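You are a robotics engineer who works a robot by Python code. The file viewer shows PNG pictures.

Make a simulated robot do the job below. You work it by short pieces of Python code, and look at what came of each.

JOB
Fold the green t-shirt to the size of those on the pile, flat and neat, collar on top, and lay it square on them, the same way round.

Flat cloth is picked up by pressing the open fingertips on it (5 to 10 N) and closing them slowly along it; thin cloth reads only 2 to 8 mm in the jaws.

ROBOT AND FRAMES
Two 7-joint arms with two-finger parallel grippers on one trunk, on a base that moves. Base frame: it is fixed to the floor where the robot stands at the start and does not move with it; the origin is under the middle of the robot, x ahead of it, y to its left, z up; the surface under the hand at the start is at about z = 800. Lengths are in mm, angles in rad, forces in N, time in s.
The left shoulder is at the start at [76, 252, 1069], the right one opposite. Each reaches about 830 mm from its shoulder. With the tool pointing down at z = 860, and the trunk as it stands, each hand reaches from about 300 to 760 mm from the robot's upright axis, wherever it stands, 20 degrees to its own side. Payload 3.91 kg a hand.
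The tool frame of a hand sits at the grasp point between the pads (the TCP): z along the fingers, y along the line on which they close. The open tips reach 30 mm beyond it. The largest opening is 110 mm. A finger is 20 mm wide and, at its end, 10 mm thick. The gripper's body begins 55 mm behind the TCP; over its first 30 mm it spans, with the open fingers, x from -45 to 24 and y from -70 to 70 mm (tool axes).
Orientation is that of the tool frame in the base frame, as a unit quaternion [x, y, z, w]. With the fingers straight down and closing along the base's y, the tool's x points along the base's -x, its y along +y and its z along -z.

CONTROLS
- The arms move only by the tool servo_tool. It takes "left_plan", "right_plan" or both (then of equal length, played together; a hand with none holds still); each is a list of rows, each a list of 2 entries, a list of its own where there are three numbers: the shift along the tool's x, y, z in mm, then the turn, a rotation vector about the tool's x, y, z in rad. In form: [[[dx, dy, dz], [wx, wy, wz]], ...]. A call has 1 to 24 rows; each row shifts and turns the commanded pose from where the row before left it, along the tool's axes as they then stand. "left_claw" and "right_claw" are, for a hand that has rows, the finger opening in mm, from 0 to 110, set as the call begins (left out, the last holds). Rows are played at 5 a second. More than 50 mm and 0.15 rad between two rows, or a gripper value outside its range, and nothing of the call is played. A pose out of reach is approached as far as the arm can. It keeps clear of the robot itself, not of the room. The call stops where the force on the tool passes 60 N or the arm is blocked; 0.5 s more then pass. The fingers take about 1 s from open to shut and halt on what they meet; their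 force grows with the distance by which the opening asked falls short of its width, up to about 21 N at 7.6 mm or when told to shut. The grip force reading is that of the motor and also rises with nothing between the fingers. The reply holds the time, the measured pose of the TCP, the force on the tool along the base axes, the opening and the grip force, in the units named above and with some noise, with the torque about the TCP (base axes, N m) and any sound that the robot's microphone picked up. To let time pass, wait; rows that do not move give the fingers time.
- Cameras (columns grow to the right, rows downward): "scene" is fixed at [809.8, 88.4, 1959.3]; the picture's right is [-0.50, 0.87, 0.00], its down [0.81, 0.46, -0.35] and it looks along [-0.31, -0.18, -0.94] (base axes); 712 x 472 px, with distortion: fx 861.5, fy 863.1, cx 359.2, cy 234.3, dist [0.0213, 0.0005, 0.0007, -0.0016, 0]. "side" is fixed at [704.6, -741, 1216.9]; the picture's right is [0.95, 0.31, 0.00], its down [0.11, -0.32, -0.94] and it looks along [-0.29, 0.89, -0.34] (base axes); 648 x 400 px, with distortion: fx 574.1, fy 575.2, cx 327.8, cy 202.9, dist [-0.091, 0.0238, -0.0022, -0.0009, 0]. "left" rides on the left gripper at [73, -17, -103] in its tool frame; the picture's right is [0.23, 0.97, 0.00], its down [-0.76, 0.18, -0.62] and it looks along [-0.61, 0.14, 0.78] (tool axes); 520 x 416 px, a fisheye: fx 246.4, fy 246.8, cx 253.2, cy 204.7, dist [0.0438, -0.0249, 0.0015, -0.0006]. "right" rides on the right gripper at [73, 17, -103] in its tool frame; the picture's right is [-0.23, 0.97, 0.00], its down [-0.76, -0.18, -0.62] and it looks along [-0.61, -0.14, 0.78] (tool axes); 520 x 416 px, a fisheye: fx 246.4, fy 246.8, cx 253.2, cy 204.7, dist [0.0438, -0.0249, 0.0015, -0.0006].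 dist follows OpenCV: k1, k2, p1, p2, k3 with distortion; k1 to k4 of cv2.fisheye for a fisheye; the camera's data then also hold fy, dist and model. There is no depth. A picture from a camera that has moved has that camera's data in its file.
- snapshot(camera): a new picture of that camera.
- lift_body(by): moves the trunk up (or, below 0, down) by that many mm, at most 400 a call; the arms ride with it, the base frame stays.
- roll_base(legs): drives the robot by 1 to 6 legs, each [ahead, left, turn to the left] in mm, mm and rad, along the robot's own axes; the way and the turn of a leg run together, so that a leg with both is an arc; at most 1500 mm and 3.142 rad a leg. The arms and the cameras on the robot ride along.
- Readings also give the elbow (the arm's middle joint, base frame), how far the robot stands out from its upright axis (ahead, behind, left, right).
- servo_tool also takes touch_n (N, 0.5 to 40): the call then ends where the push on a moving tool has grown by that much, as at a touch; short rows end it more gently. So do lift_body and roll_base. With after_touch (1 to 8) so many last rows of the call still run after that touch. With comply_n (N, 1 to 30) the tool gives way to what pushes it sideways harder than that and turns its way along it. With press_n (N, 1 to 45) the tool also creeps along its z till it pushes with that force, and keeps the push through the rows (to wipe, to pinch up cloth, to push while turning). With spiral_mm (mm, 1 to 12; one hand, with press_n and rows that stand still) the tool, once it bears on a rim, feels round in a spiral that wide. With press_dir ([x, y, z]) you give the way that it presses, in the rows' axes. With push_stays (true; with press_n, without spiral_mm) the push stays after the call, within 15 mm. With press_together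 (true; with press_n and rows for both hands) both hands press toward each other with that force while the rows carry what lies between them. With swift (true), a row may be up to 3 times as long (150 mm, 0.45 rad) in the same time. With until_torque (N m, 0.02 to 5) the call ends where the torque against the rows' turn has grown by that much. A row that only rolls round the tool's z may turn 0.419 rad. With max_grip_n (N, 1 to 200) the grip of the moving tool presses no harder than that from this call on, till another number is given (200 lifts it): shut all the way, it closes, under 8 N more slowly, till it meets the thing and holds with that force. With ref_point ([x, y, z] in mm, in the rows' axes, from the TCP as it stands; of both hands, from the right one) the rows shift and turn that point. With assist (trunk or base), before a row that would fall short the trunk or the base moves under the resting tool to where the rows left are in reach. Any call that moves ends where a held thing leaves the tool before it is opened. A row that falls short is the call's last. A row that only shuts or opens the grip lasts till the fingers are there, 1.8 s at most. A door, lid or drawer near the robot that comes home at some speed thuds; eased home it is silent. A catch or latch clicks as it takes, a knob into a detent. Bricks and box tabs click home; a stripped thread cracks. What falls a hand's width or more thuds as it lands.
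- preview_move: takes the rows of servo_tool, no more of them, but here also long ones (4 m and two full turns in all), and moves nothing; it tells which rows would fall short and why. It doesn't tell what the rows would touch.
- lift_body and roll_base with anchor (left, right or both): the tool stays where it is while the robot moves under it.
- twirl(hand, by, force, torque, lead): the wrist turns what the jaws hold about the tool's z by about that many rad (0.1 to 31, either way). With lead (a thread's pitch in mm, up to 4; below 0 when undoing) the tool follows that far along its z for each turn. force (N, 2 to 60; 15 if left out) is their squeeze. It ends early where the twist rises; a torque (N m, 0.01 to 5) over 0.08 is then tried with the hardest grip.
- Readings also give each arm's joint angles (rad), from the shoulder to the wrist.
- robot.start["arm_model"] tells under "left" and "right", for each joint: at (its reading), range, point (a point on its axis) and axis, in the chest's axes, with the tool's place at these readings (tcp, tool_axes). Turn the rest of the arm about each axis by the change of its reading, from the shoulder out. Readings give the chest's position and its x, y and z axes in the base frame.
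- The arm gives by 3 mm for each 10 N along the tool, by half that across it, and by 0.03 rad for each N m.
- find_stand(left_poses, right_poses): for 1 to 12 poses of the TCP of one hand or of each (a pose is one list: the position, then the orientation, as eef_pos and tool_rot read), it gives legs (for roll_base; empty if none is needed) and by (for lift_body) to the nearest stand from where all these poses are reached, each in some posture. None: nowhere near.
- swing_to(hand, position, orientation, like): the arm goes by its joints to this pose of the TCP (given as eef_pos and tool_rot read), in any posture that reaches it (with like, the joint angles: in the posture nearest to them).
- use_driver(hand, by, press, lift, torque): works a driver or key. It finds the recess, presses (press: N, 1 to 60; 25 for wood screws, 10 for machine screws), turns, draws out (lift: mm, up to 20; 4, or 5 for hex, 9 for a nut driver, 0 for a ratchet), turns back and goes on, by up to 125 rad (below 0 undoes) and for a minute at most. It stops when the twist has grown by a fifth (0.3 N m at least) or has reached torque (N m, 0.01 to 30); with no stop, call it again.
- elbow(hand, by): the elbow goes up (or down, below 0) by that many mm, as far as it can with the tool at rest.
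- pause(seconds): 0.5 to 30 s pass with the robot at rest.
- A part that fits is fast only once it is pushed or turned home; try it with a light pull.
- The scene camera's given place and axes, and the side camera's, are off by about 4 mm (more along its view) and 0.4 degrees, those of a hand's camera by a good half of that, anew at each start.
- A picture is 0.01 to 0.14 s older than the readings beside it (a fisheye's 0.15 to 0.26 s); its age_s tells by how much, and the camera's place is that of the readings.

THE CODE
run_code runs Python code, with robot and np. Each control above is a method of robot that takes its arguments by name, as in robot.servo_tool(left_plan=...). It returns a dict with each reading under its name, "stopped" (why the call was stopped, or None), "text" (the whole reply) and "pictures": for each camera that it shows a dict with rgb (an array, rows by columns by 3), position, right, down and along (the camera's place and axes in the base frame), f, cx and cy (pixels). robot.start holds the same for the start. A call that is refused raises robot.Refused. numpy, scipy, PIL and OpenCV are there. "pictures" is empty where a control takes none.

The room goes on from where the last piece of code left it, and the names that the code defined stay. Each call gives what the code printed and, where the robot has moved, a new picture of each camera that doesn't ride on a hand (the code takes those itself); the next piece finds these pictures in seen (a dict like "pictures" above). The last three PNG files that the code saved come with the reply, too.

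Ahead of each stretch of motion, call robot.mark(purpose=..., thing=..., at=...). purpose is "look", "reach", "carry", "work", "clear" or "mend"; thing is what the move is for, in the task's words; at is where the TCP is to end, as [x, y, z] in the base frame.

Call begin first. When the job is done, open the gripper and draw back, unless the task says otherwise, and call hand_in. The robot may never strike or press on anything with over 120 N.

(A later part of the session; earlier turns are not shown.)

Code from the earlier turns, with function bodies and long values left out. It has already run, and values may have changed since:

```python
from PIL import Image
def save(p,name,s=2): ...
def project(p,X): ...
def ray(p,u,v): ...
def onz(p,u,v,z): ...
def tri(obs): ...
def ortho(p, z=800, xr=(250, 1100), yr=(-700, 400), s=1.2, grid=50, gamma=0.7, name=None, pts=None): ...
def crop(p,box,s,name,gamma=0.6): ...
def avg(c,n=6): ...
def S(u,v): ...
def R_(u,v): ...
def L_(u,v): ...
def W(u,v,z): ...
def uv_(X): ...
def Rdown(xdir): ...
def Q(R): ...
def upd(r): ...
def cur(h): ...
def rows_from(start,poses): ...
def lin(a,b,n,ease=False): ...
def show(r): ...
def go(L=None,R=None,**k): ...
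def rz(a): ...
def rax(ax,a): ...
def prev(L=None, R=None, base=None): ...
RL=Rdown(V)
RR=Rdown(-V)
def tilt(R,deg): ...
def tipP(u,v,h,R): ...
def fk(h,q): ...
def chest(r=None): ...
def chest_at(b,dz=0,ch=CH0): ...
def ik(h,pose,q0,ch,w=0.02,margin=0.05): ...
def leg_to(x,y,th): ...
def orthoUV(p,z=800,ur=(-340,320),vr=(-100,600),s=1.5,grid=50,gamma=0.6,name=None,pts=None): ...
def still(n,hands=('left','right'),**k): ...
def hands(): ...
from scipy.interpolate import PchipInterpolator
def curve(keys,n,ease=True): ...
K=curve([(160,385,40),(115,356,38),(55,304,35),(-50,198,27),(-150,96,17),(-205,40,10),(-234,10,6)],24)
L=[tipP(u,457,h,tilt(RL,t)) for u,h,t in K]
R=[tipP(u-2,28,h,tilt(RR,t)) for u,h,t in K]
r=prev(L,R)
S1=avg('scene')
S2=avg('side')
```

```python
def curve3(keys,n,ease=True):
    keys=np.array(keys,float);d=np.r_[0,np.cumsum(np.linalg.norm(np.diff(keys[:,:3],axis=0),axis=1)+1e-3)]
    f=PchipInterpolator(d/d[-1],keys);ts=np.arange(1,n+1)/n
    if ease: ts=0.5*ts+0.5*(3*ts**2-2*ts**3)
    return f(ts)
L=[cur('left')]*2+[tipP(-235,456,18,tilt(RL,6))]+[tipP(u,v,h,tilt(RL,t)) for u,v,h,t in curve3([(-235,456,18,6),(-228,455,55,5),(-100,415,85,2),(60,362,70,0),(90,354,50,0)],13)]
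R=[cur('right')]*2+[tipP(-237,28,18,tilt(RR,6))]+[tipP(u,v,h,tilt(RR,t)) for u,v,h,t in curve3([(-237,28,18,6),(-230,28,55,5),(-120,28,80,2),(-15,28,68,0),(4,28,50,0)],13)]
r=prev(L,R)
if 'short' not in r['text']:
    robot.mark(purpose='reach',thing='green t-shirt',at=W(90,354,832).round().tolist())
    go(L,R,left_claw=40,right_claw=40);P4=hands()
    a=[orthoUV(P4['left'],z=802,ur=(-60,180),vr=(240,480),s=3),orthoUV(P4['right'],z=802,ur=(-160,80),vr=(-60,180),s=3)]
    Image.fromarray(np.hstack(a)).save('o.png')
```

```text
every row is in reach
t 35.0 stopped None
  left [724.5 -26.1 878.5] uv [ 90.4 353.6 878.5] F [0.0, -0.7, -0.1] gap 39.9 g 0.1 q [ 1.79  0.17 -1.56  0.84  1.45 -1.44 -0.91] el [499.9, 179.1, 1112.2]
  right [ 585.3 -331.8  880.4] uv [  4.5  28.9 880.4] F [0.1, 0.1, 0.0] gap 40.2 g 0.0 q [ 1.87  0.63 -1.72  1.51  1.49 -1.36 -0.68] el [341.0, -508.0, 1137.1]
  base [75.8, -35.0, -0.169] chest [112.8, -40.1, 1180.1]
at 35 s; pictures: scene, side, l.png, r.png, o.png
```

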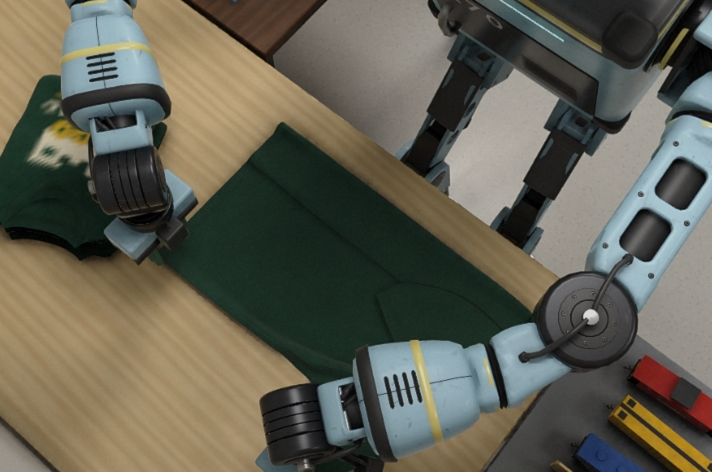

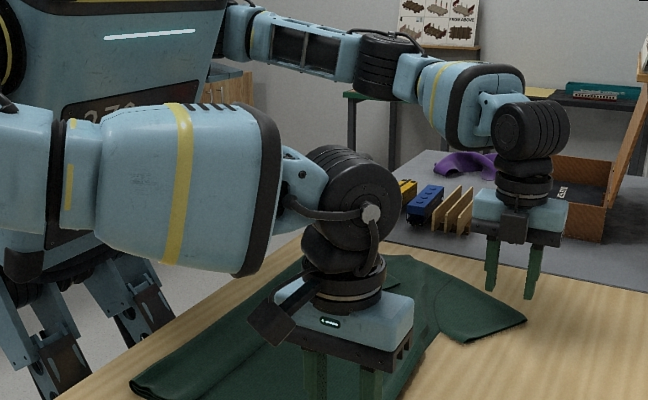

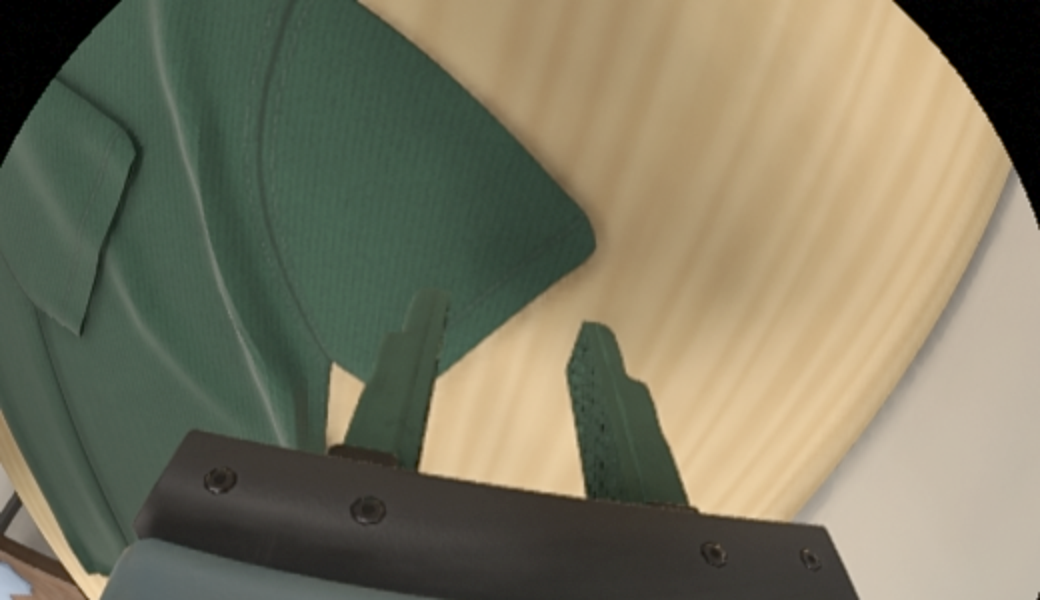

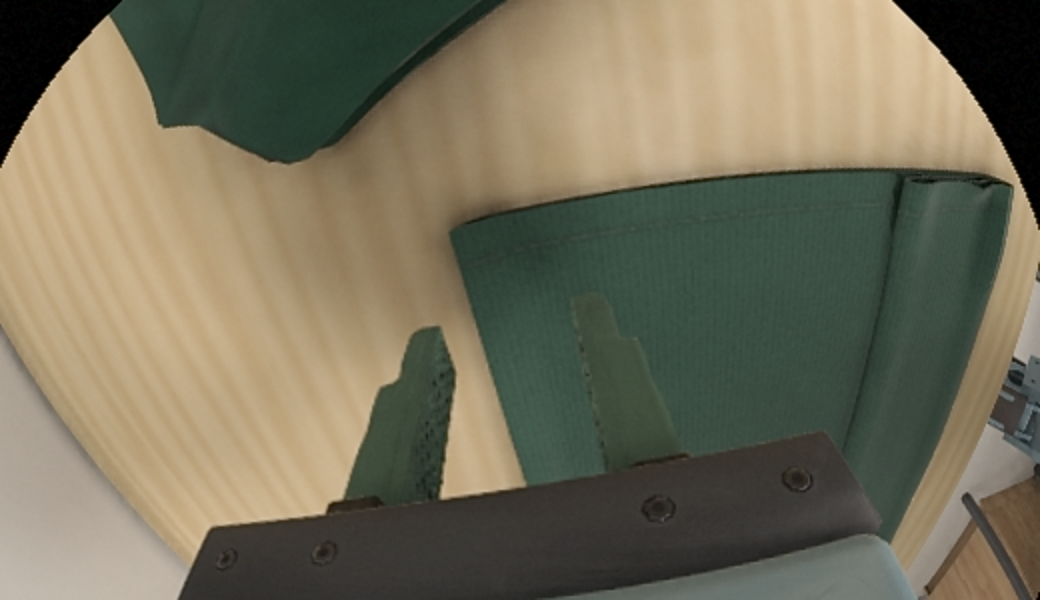

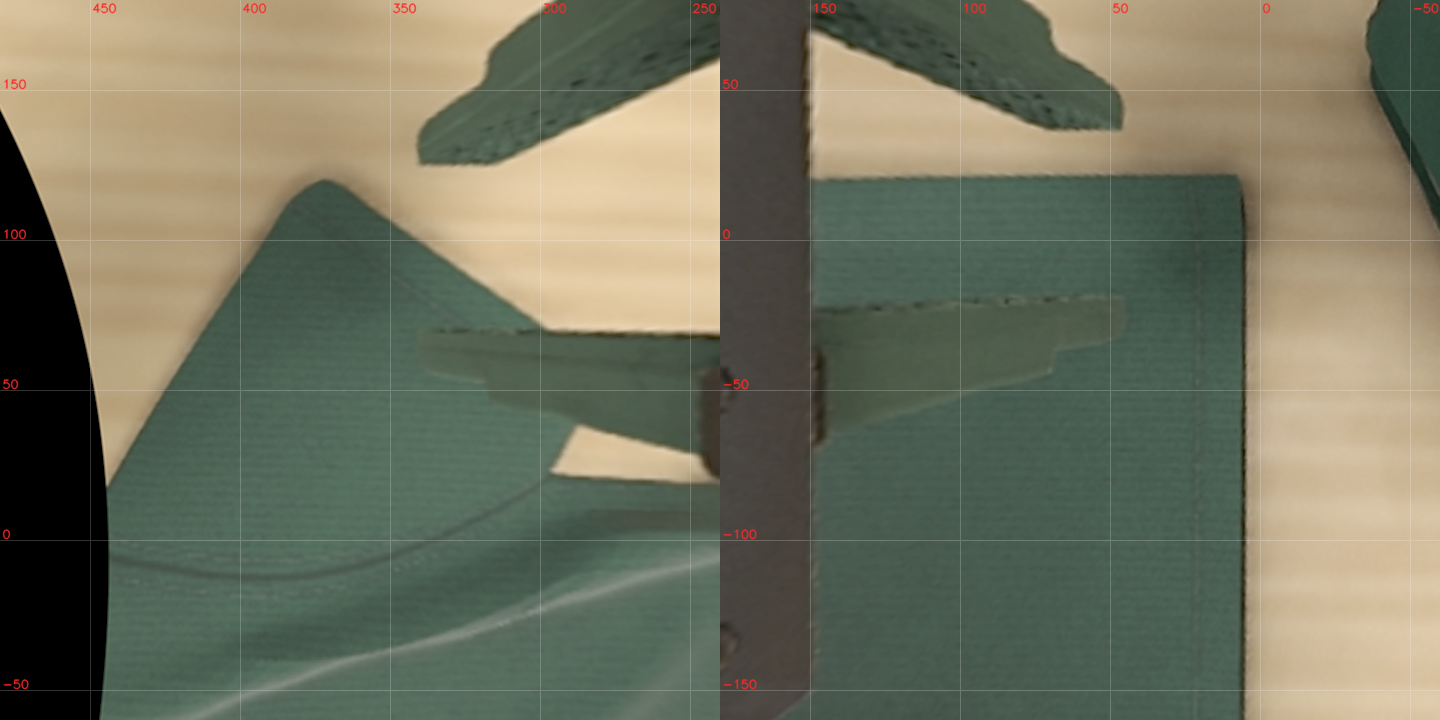

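```python
S1=avg('scene');S2=avg('side')
orthoUV(S1,z=803,ur=(-320,200),vr=(-60,560),s=2,name='o1.png',gamma=0.5);crop(P4['right'],(200,70,520,180),5,'b.png',0.45);crop(S2,(110,240,560,400),3,'a.png',0.5)
```

```text
at 35 s; pictures: o1.png, b.png, a.png
```

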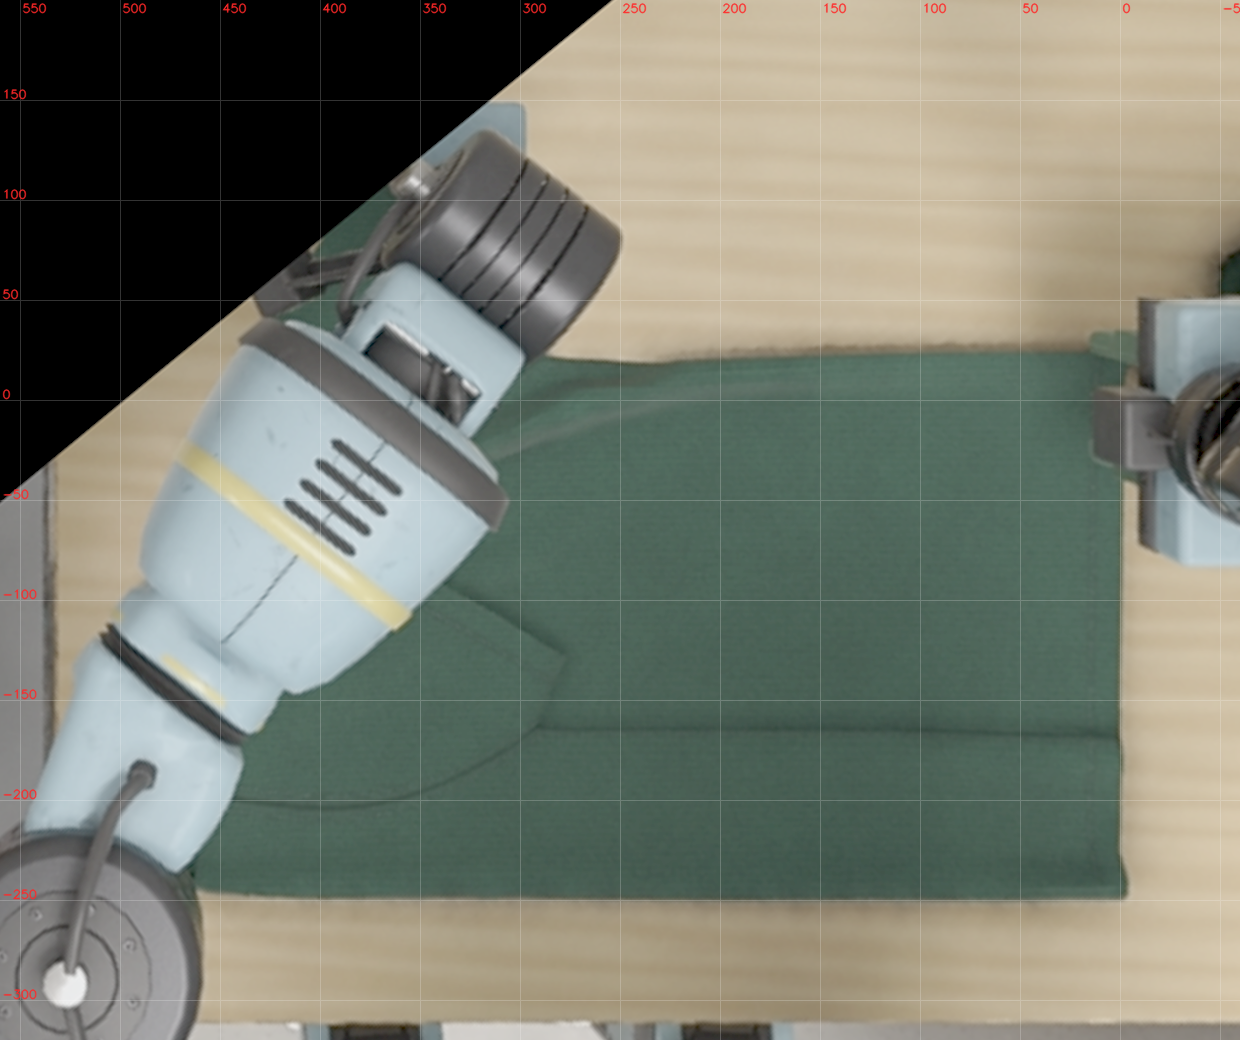

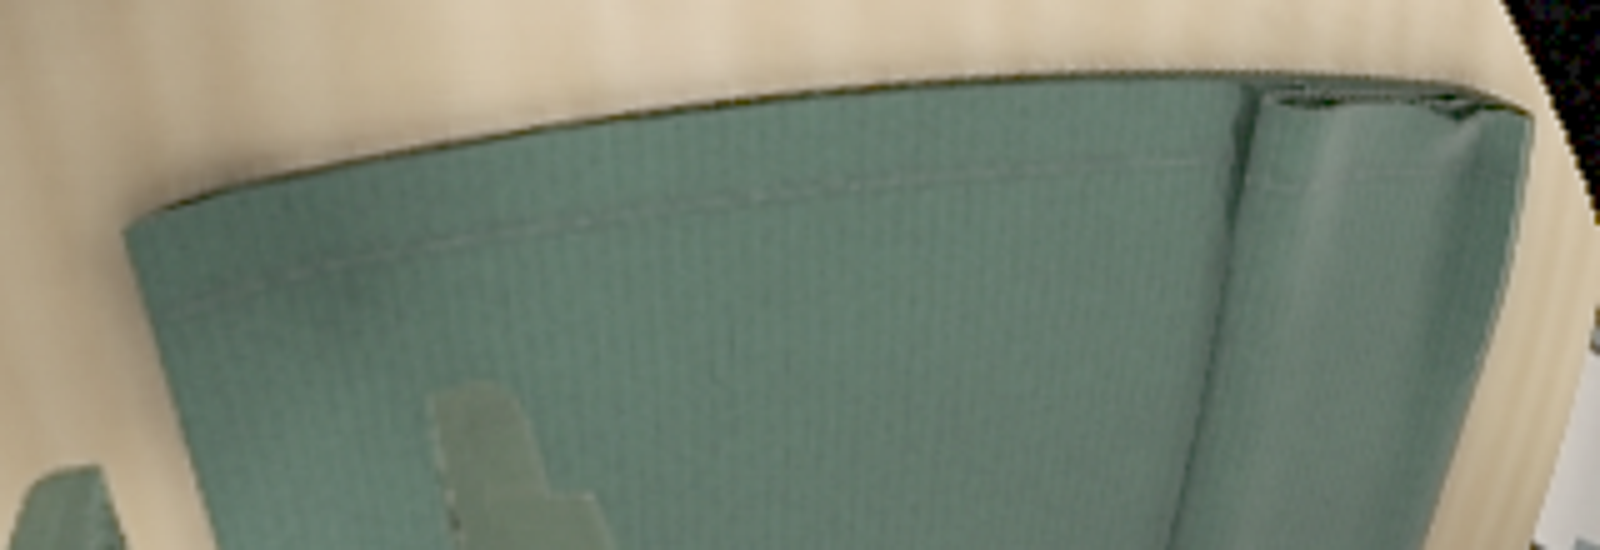

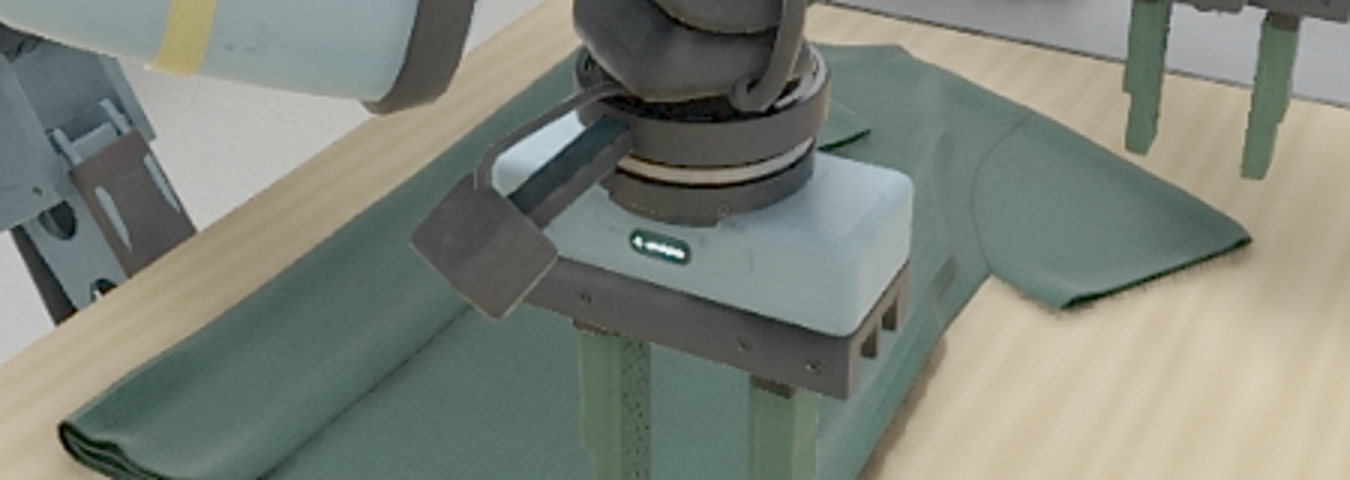

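```python
robot.mark(purpose='reach',thing='green t-shirt',at=W(88,356,832).round().tolist())
go(lin(cur('left'),tipP(88,356,9,RL),4,True),lin(cur('right'),tipP(-2,26,11,RR),4,True))
r=still(5,press_n=7)
robot.mark(purpose='work',thing='green t-shirt',at=W(88,356,832).round().tolist())
r=still(6,press_n=7,left_claw=0,right_claw=0,max_grip_n=20)
P4=hands();S1=avg('scene')
orthoUV(S1,z=803,ur=(-320,200),vr=(-60,560),s=2,name='o1.png',gamma=0.5);
```

```text
t 36.2 stopped None
  left [723.3 -23.8 838.7] uv [ 88.8 355.7 838.7] F [0.0, -0.1, -0.2] gap 39.9 g 0.0 q [ 1.73  0.16 -1.56  0.81  1.41 -1.38 -0.92] el [495.2, 176.1, 1090.9]
  right [ 577.7 -332.8  840.8] uv [ -2.8  26.6 840.8] F [0.0, -0.1, 0.0] gap 40.2 g 0.1 q [ 1.82  0.63 -1.75  1.5   1.46 -1.29 -0.67] el [338.9, -508.0, 1120.1]
  base [75.8, -35.0, -0.169] chest [113.0, -40.0, 1179.1]
t 37.5 stopped None
  left [722.8 -23.6 831.9] uv [ 88.3 355.8 831.9] F [0.3, 0.9, 8.1] gap 39.9 g 0.1 q [ 1.72  0.15 -1.56  0.78  1.41 -1.37 -0.93] el [493.8, 172.9, 1086.9]
  right [ 577.8 -332.9  832.2] uv [ -2.7  26.5 832.2] F [-0.9, -0.1, 8.7] gap 40.2 g 0.1 q [ 1.8   0.62 -1.75  1.48  1.45 -1.27 -0.68] el [340.0, -506.0, 1114.9]
  base [75.8, -35.0, -0.169] chest [111.5, -39.5, 1179.4]
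t 43.8 stopped None
  left [722.5 -24.3 832.1] uv [ 88.1 355.1 832.1] F [-1.3, 0.5, 5.8] gap 4.2 g 5.8 q [ 1.72  0.15 -1.56  0.79  1.4  -1.37 -0.93] el [494.0, 173.9, 1085.9]
  right [ 577.7 -332.4  832.4] uv [ -2.9  27.  832.4] F [-1.4, -0.8, 7.8] gap 5.1 g 5.1 q [ 1.8   0.62 -1.75  1.48  1.45 -1.28 -0.67] el [340.0, -506.0, 1114.9]
  base [75.8, -35.0, -0.169] chest [111.6, -39.6, 1179.2]
at 44 s; pictures: scene, side, l.png, r.png, o1.png
```

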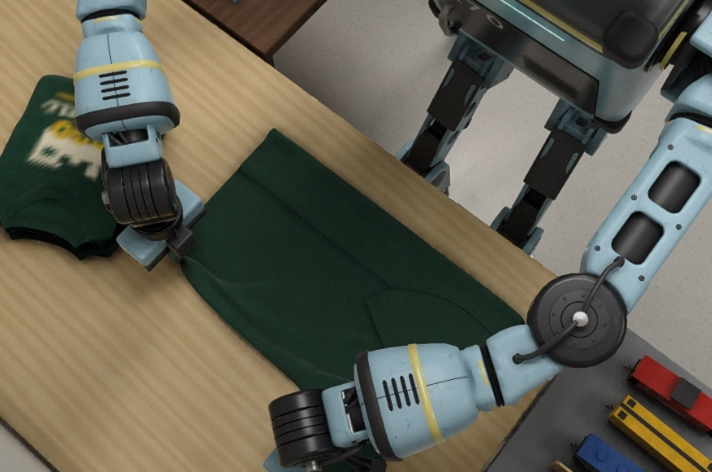

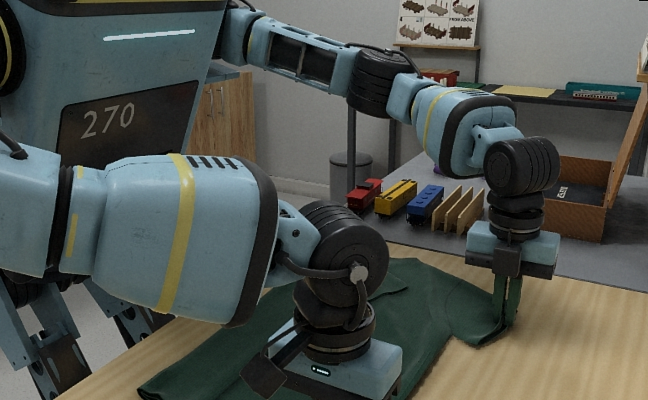

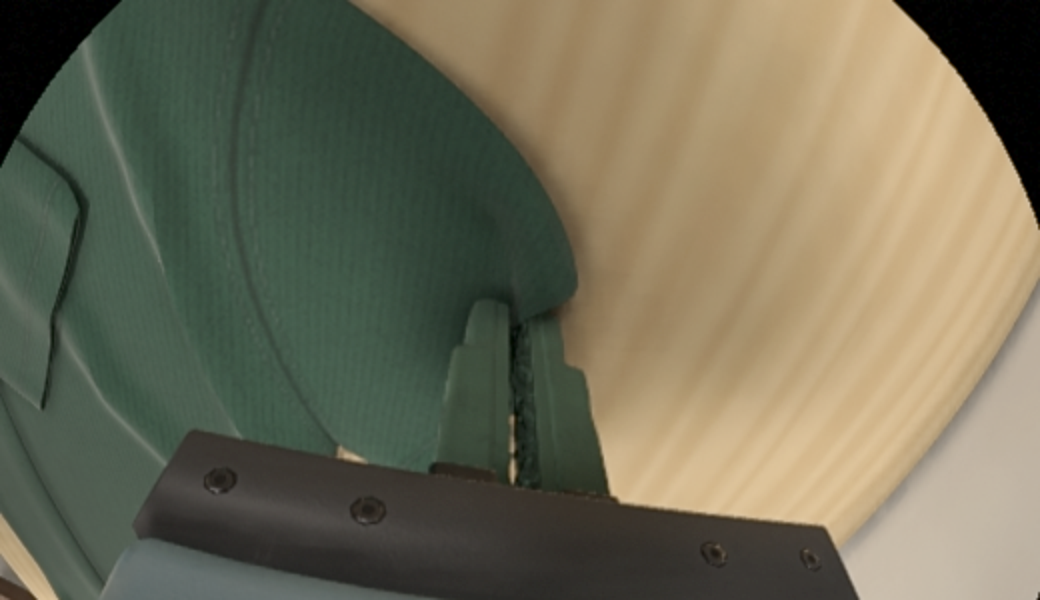

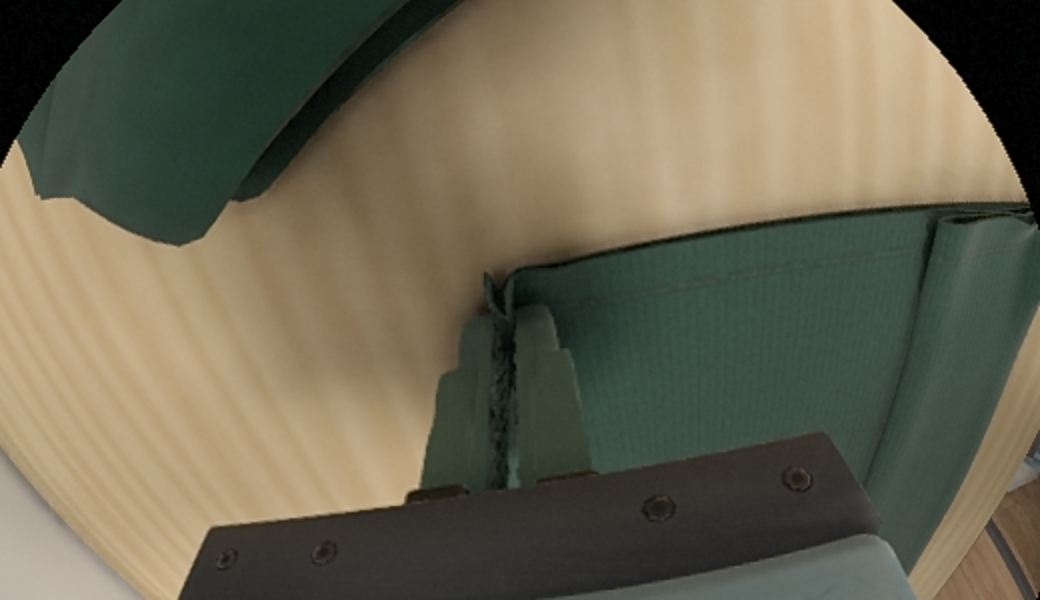

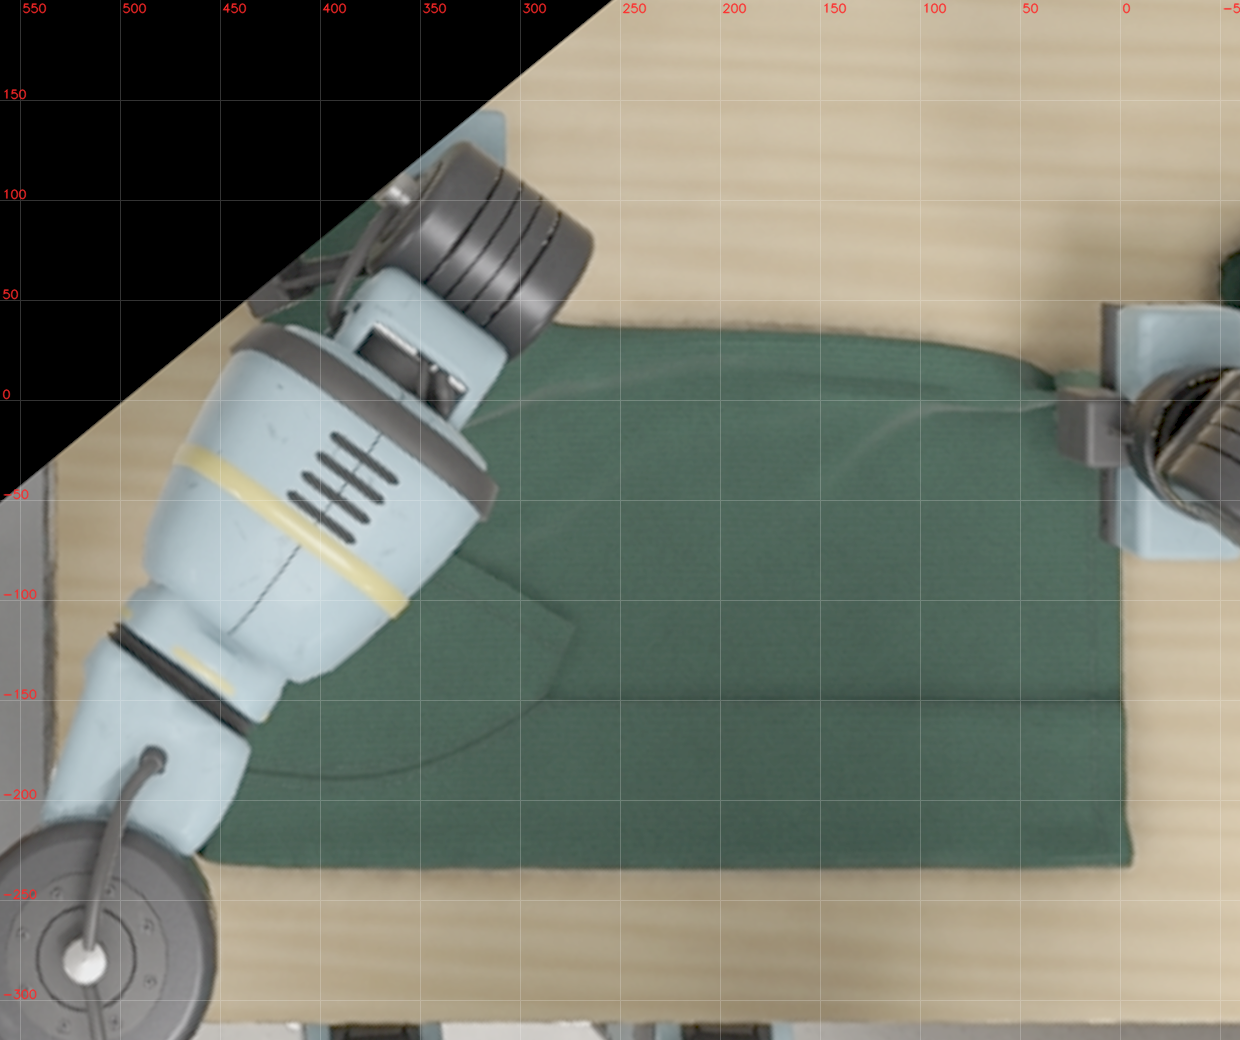

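```python
r=robot.snapshot(camera='left');print({k:r.get(k) for k in ['left_finger_gap','left_grasp_force','right_finger_gap','right_grasp_force','clock']})
ts=np.arange(1,21)/20;ts=0.5*ts+0.5*(3*ts**2-2*ts**3)
L=[cur('left')]*2;R=[cur('right')]*2
for t in ts:
    th=np.pi*t;tl=28*np.clip((t-0.3)/0.6,0,1)
    L.append(tipP(-39+127*np.cos(th),355.5,2+108*np.sin(th)+16*t,tilt(RL,tl)))
    R.append(tipP(-38+35*np.cos(th),26.5,2+32*np.sin(th)+16*t,tilt(RR,tl)))
r=prev(L,R)
if 'short' not in r['text']:
    robot.mark(purpose='work',thing='green t-shirt',at=L[-1][0].round().tolist())
    go(L,R,left_claw=0,right_claw=0,max_grip_n=200);P4=hands();S1=avg('scene')
    orthoUV(S1,z=806,ur=(-320,100),vr=(-60,560),s=2,name='o1.png',gamma=0.5);
```

```text
{'left_finger_gap': None, 'left_grasp_force': None, 'right_finger_gap': None, 'right_grasp_force': None, 'clock': None}
every row is in reach
t 48.5 stopped None
  left [459.   22.1 842.1] uv [-179.4  356.5  842.1] F [0.0, -0.4, 0.3] gap 3.9 g 5.4 q [ 1.61  0.61 -1.84  2.33  0.55 -1.57  0.25] el [463.1, 327.0, 1061.9]
  right [ 494.9 -319.1  841. ] uv [-86.7  26.2 841. ] F [-0.3, 1.1, -0.2] gap 4.5 g 4.3 q [ 1.74  0.88 -1.86  2.15  0.66 -1.21 -0.04] el [273.0, -564.0, 1108.9]
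  base [75.8, -35.0, -0.169] chest [112.6, -40.0, 1180.1]
at 49 s; pictures: scene, side, l.png, r.png, o1.png
```

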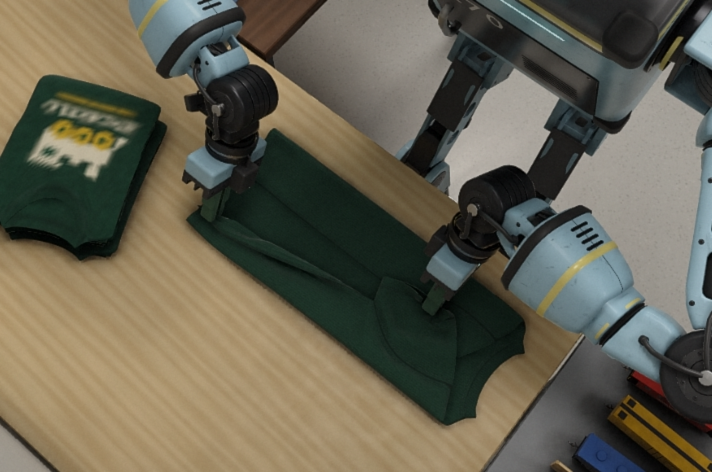

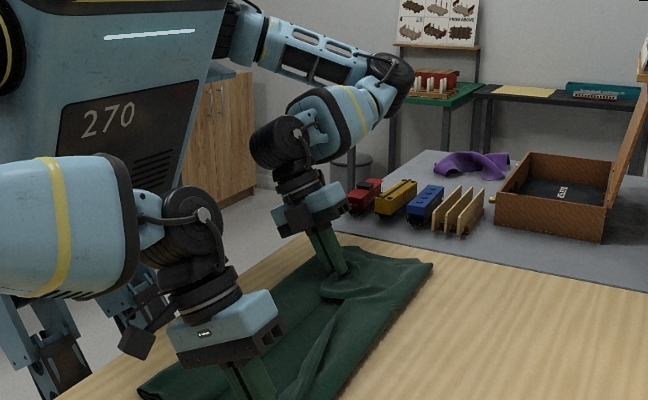

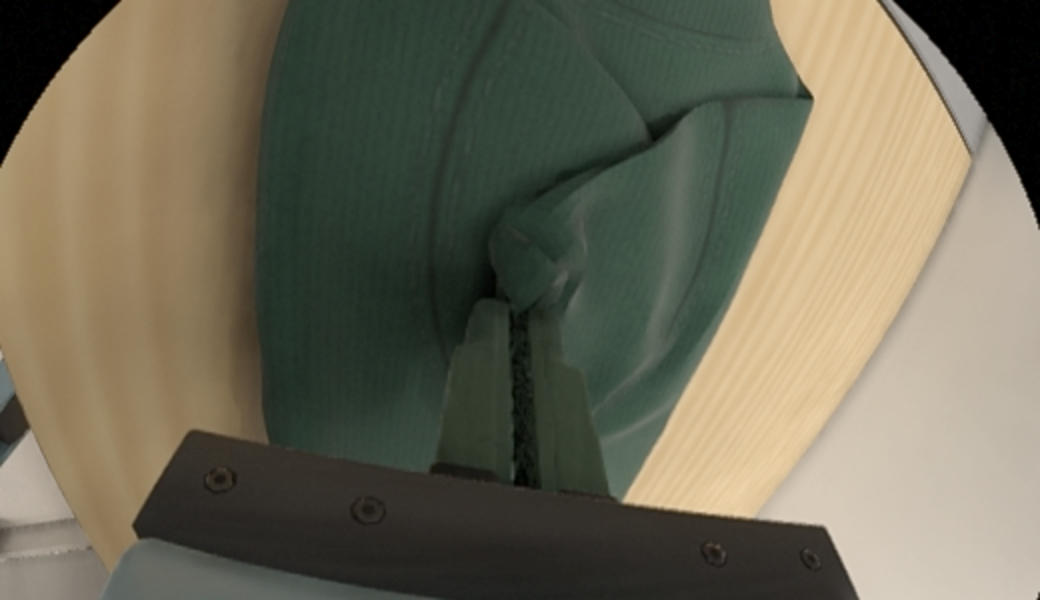

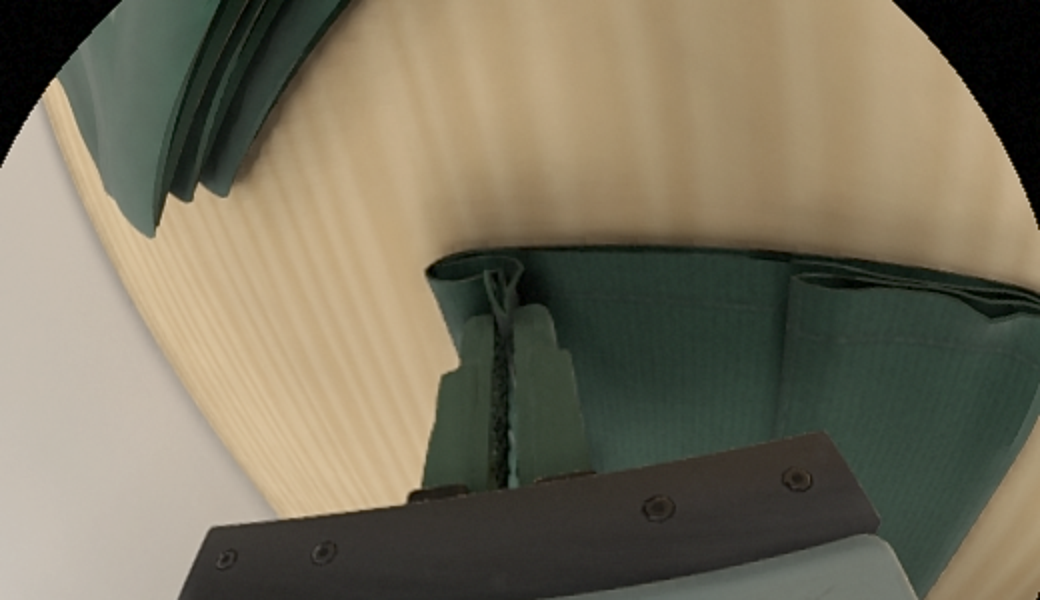

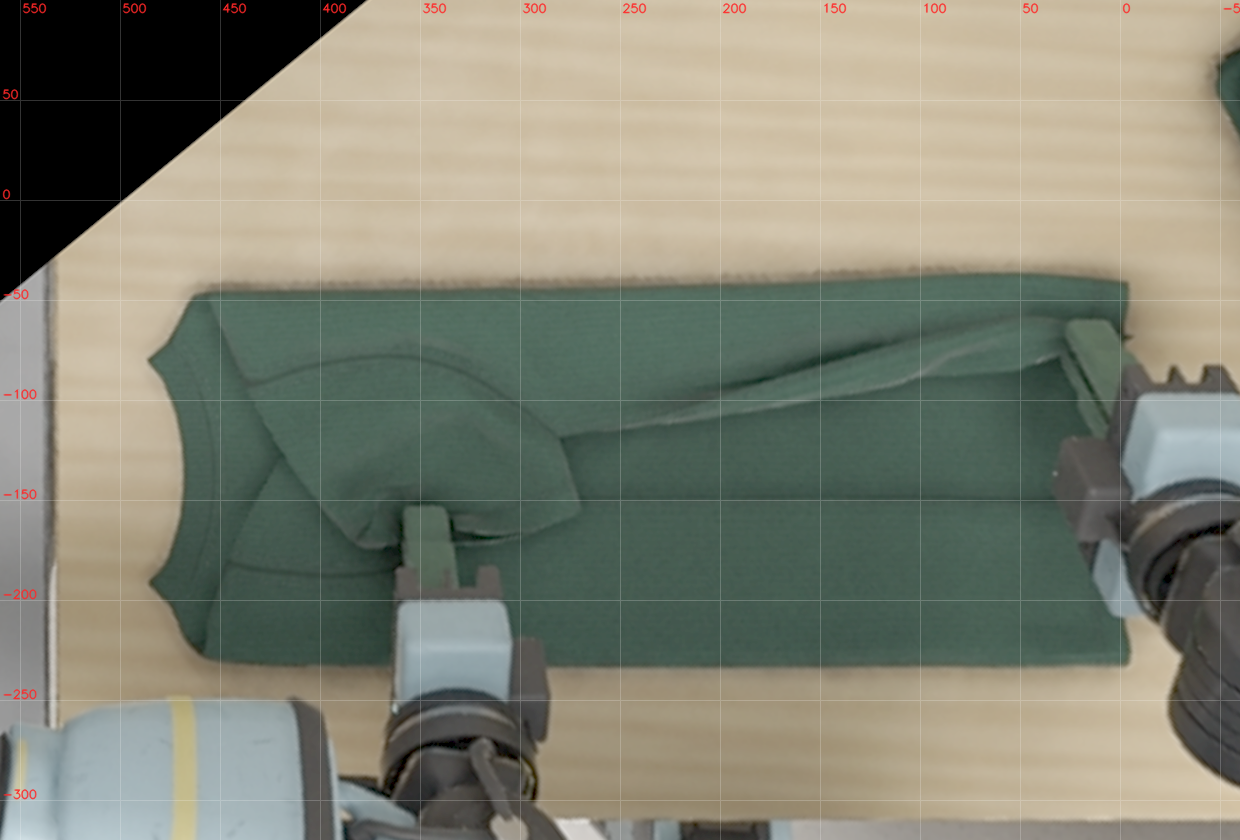

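```python
KL=[(-166,355.5,22,28),(-167,355.5,25,28),(-170,355.5,30,28),(-176,355.5,40,27),(-184,355,56,24),(-190,352,78,19),(-192,347,102,13),(-190,340,122,8)]
KR=[(-76,26.5,21,28),(-77,26.5,25,28),(-80,26.5,30,28),(-87,26.5,40,27),(-97,26.5,56,24),(-110,26,78,19),(-125,25,102,13),(-140,24,122,8)]
L=[tipP(u,v,h,tilt(RL,t)) for u,v,h,t in KL];R=[tipP(u,v,h,tilt(RR,t)) for u,v,h,t in KR]
r=prev(L,R)
if 'short' not in r['text']:
    robot.mark(purpose='clear',thing='green t-shirt',at=L[-1][0].round().tolist())
    go(L,R,left_claw=44,right_claw=44);P4=hands();S1=avg('scene')
    orthoUV(S1,z=806,ur=(-320,100),vr=(-60,560),s=2,name='o1.png',gamma=0.5);
```

```text
every row is in reach
t 50.7 stopped None
  left [441.6   8.2 952. ] uv [-194.3  339.9  952. ] F [0.0, -0.1, -0.2] gap 44.1 g 0.0 q [ 1.8   0.58 -1.51  2.32  1.3  -1.66  0.14] el [485.0, 312.9, 1121.9]
  right [ 437.2 -311.4  951.7] uv [-144.9   24.1  951.7] F [-0.1, 0.4, -0.2] gap 43.5 g 0.0 q [ 2.    0.95 -1.71  2.28  1.37 -1.44 -0.22] el [264.0, -577.1, 1171.9]
  base [75.8, -35.0, -0.169] chest [112.9, -39.8, 1179.6]
at 51 s; pictures: scene, side, l.png, r.png, o1.png
```

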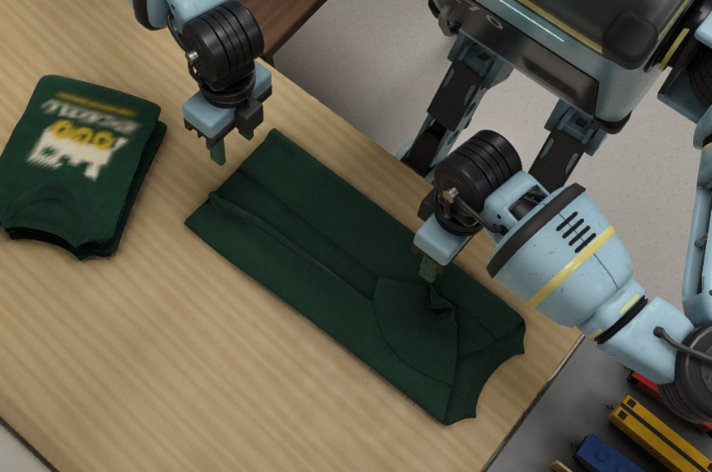

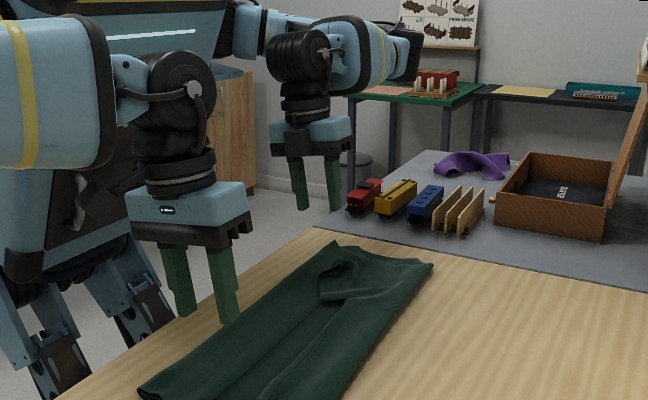

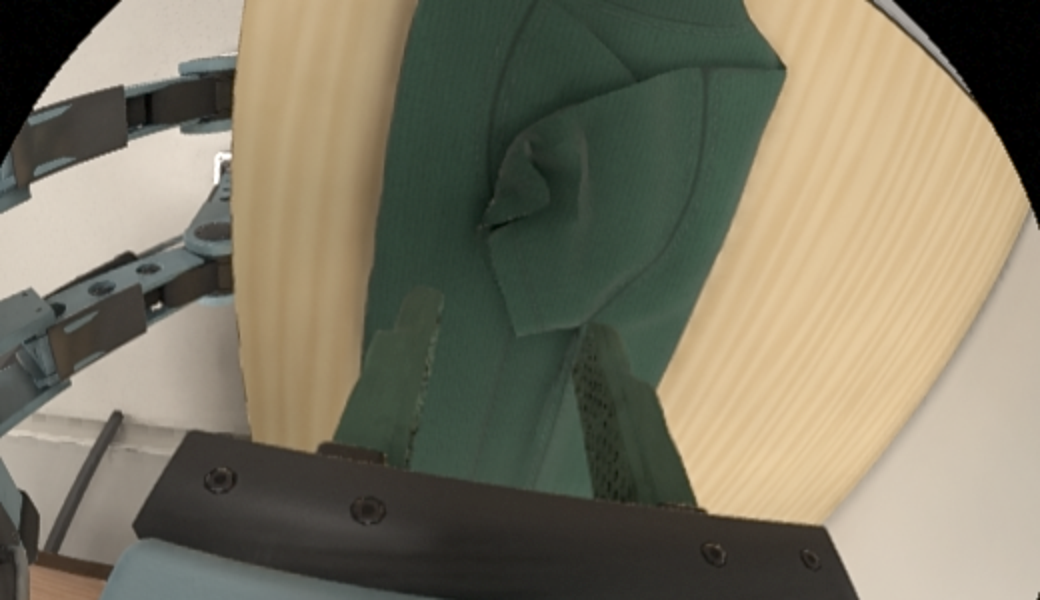

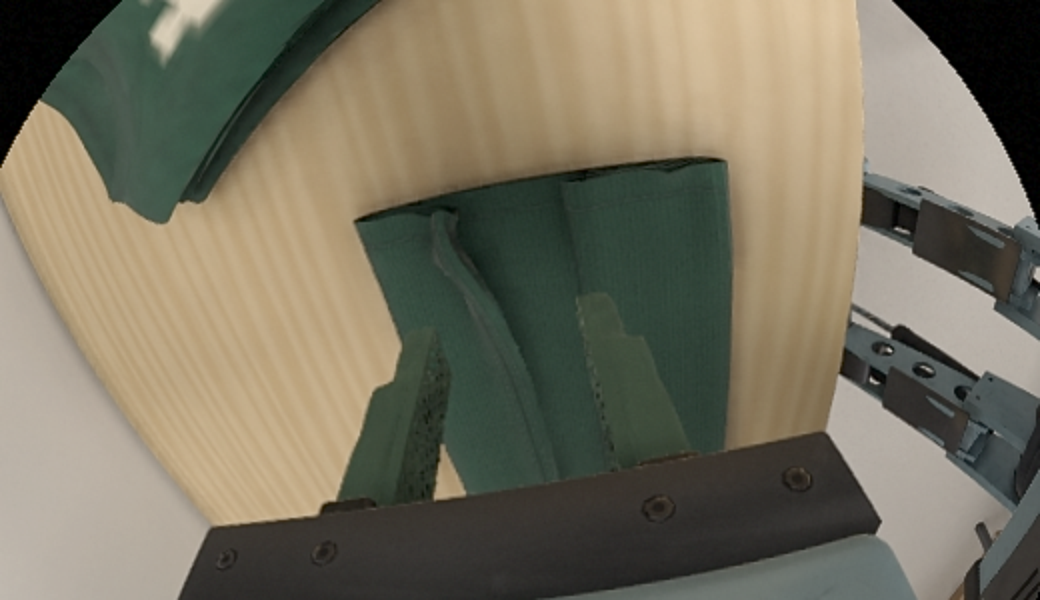

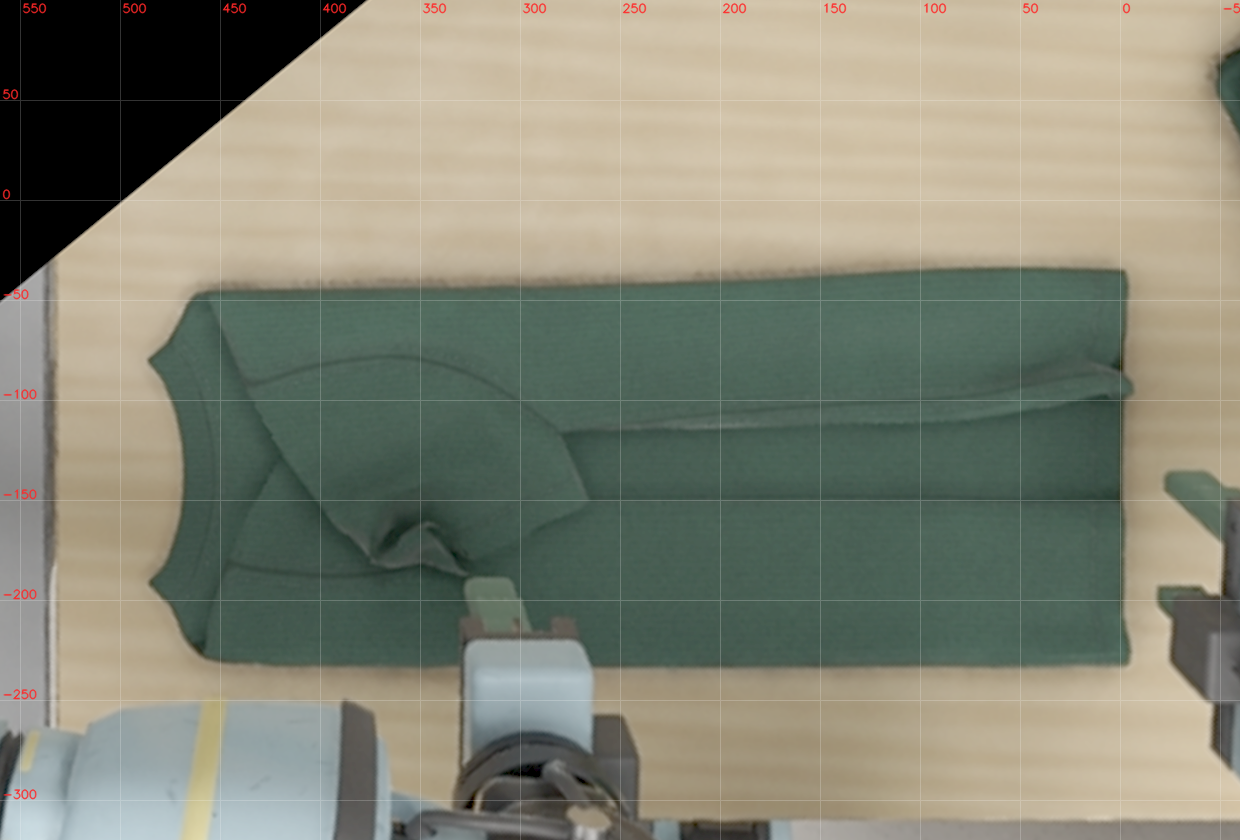

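```python
S2=avg('side',8)
crop(S2,(220,230,450,400),5,'a.png',0.45);crop(P4['left'],(200,20,380,190),6,'b.png',0.45);crop(P4['right'],(160,60,380,250),5,'c.png',0.45)
```

```text
at 51 s; pictures: a.png, b.png, c.png
```

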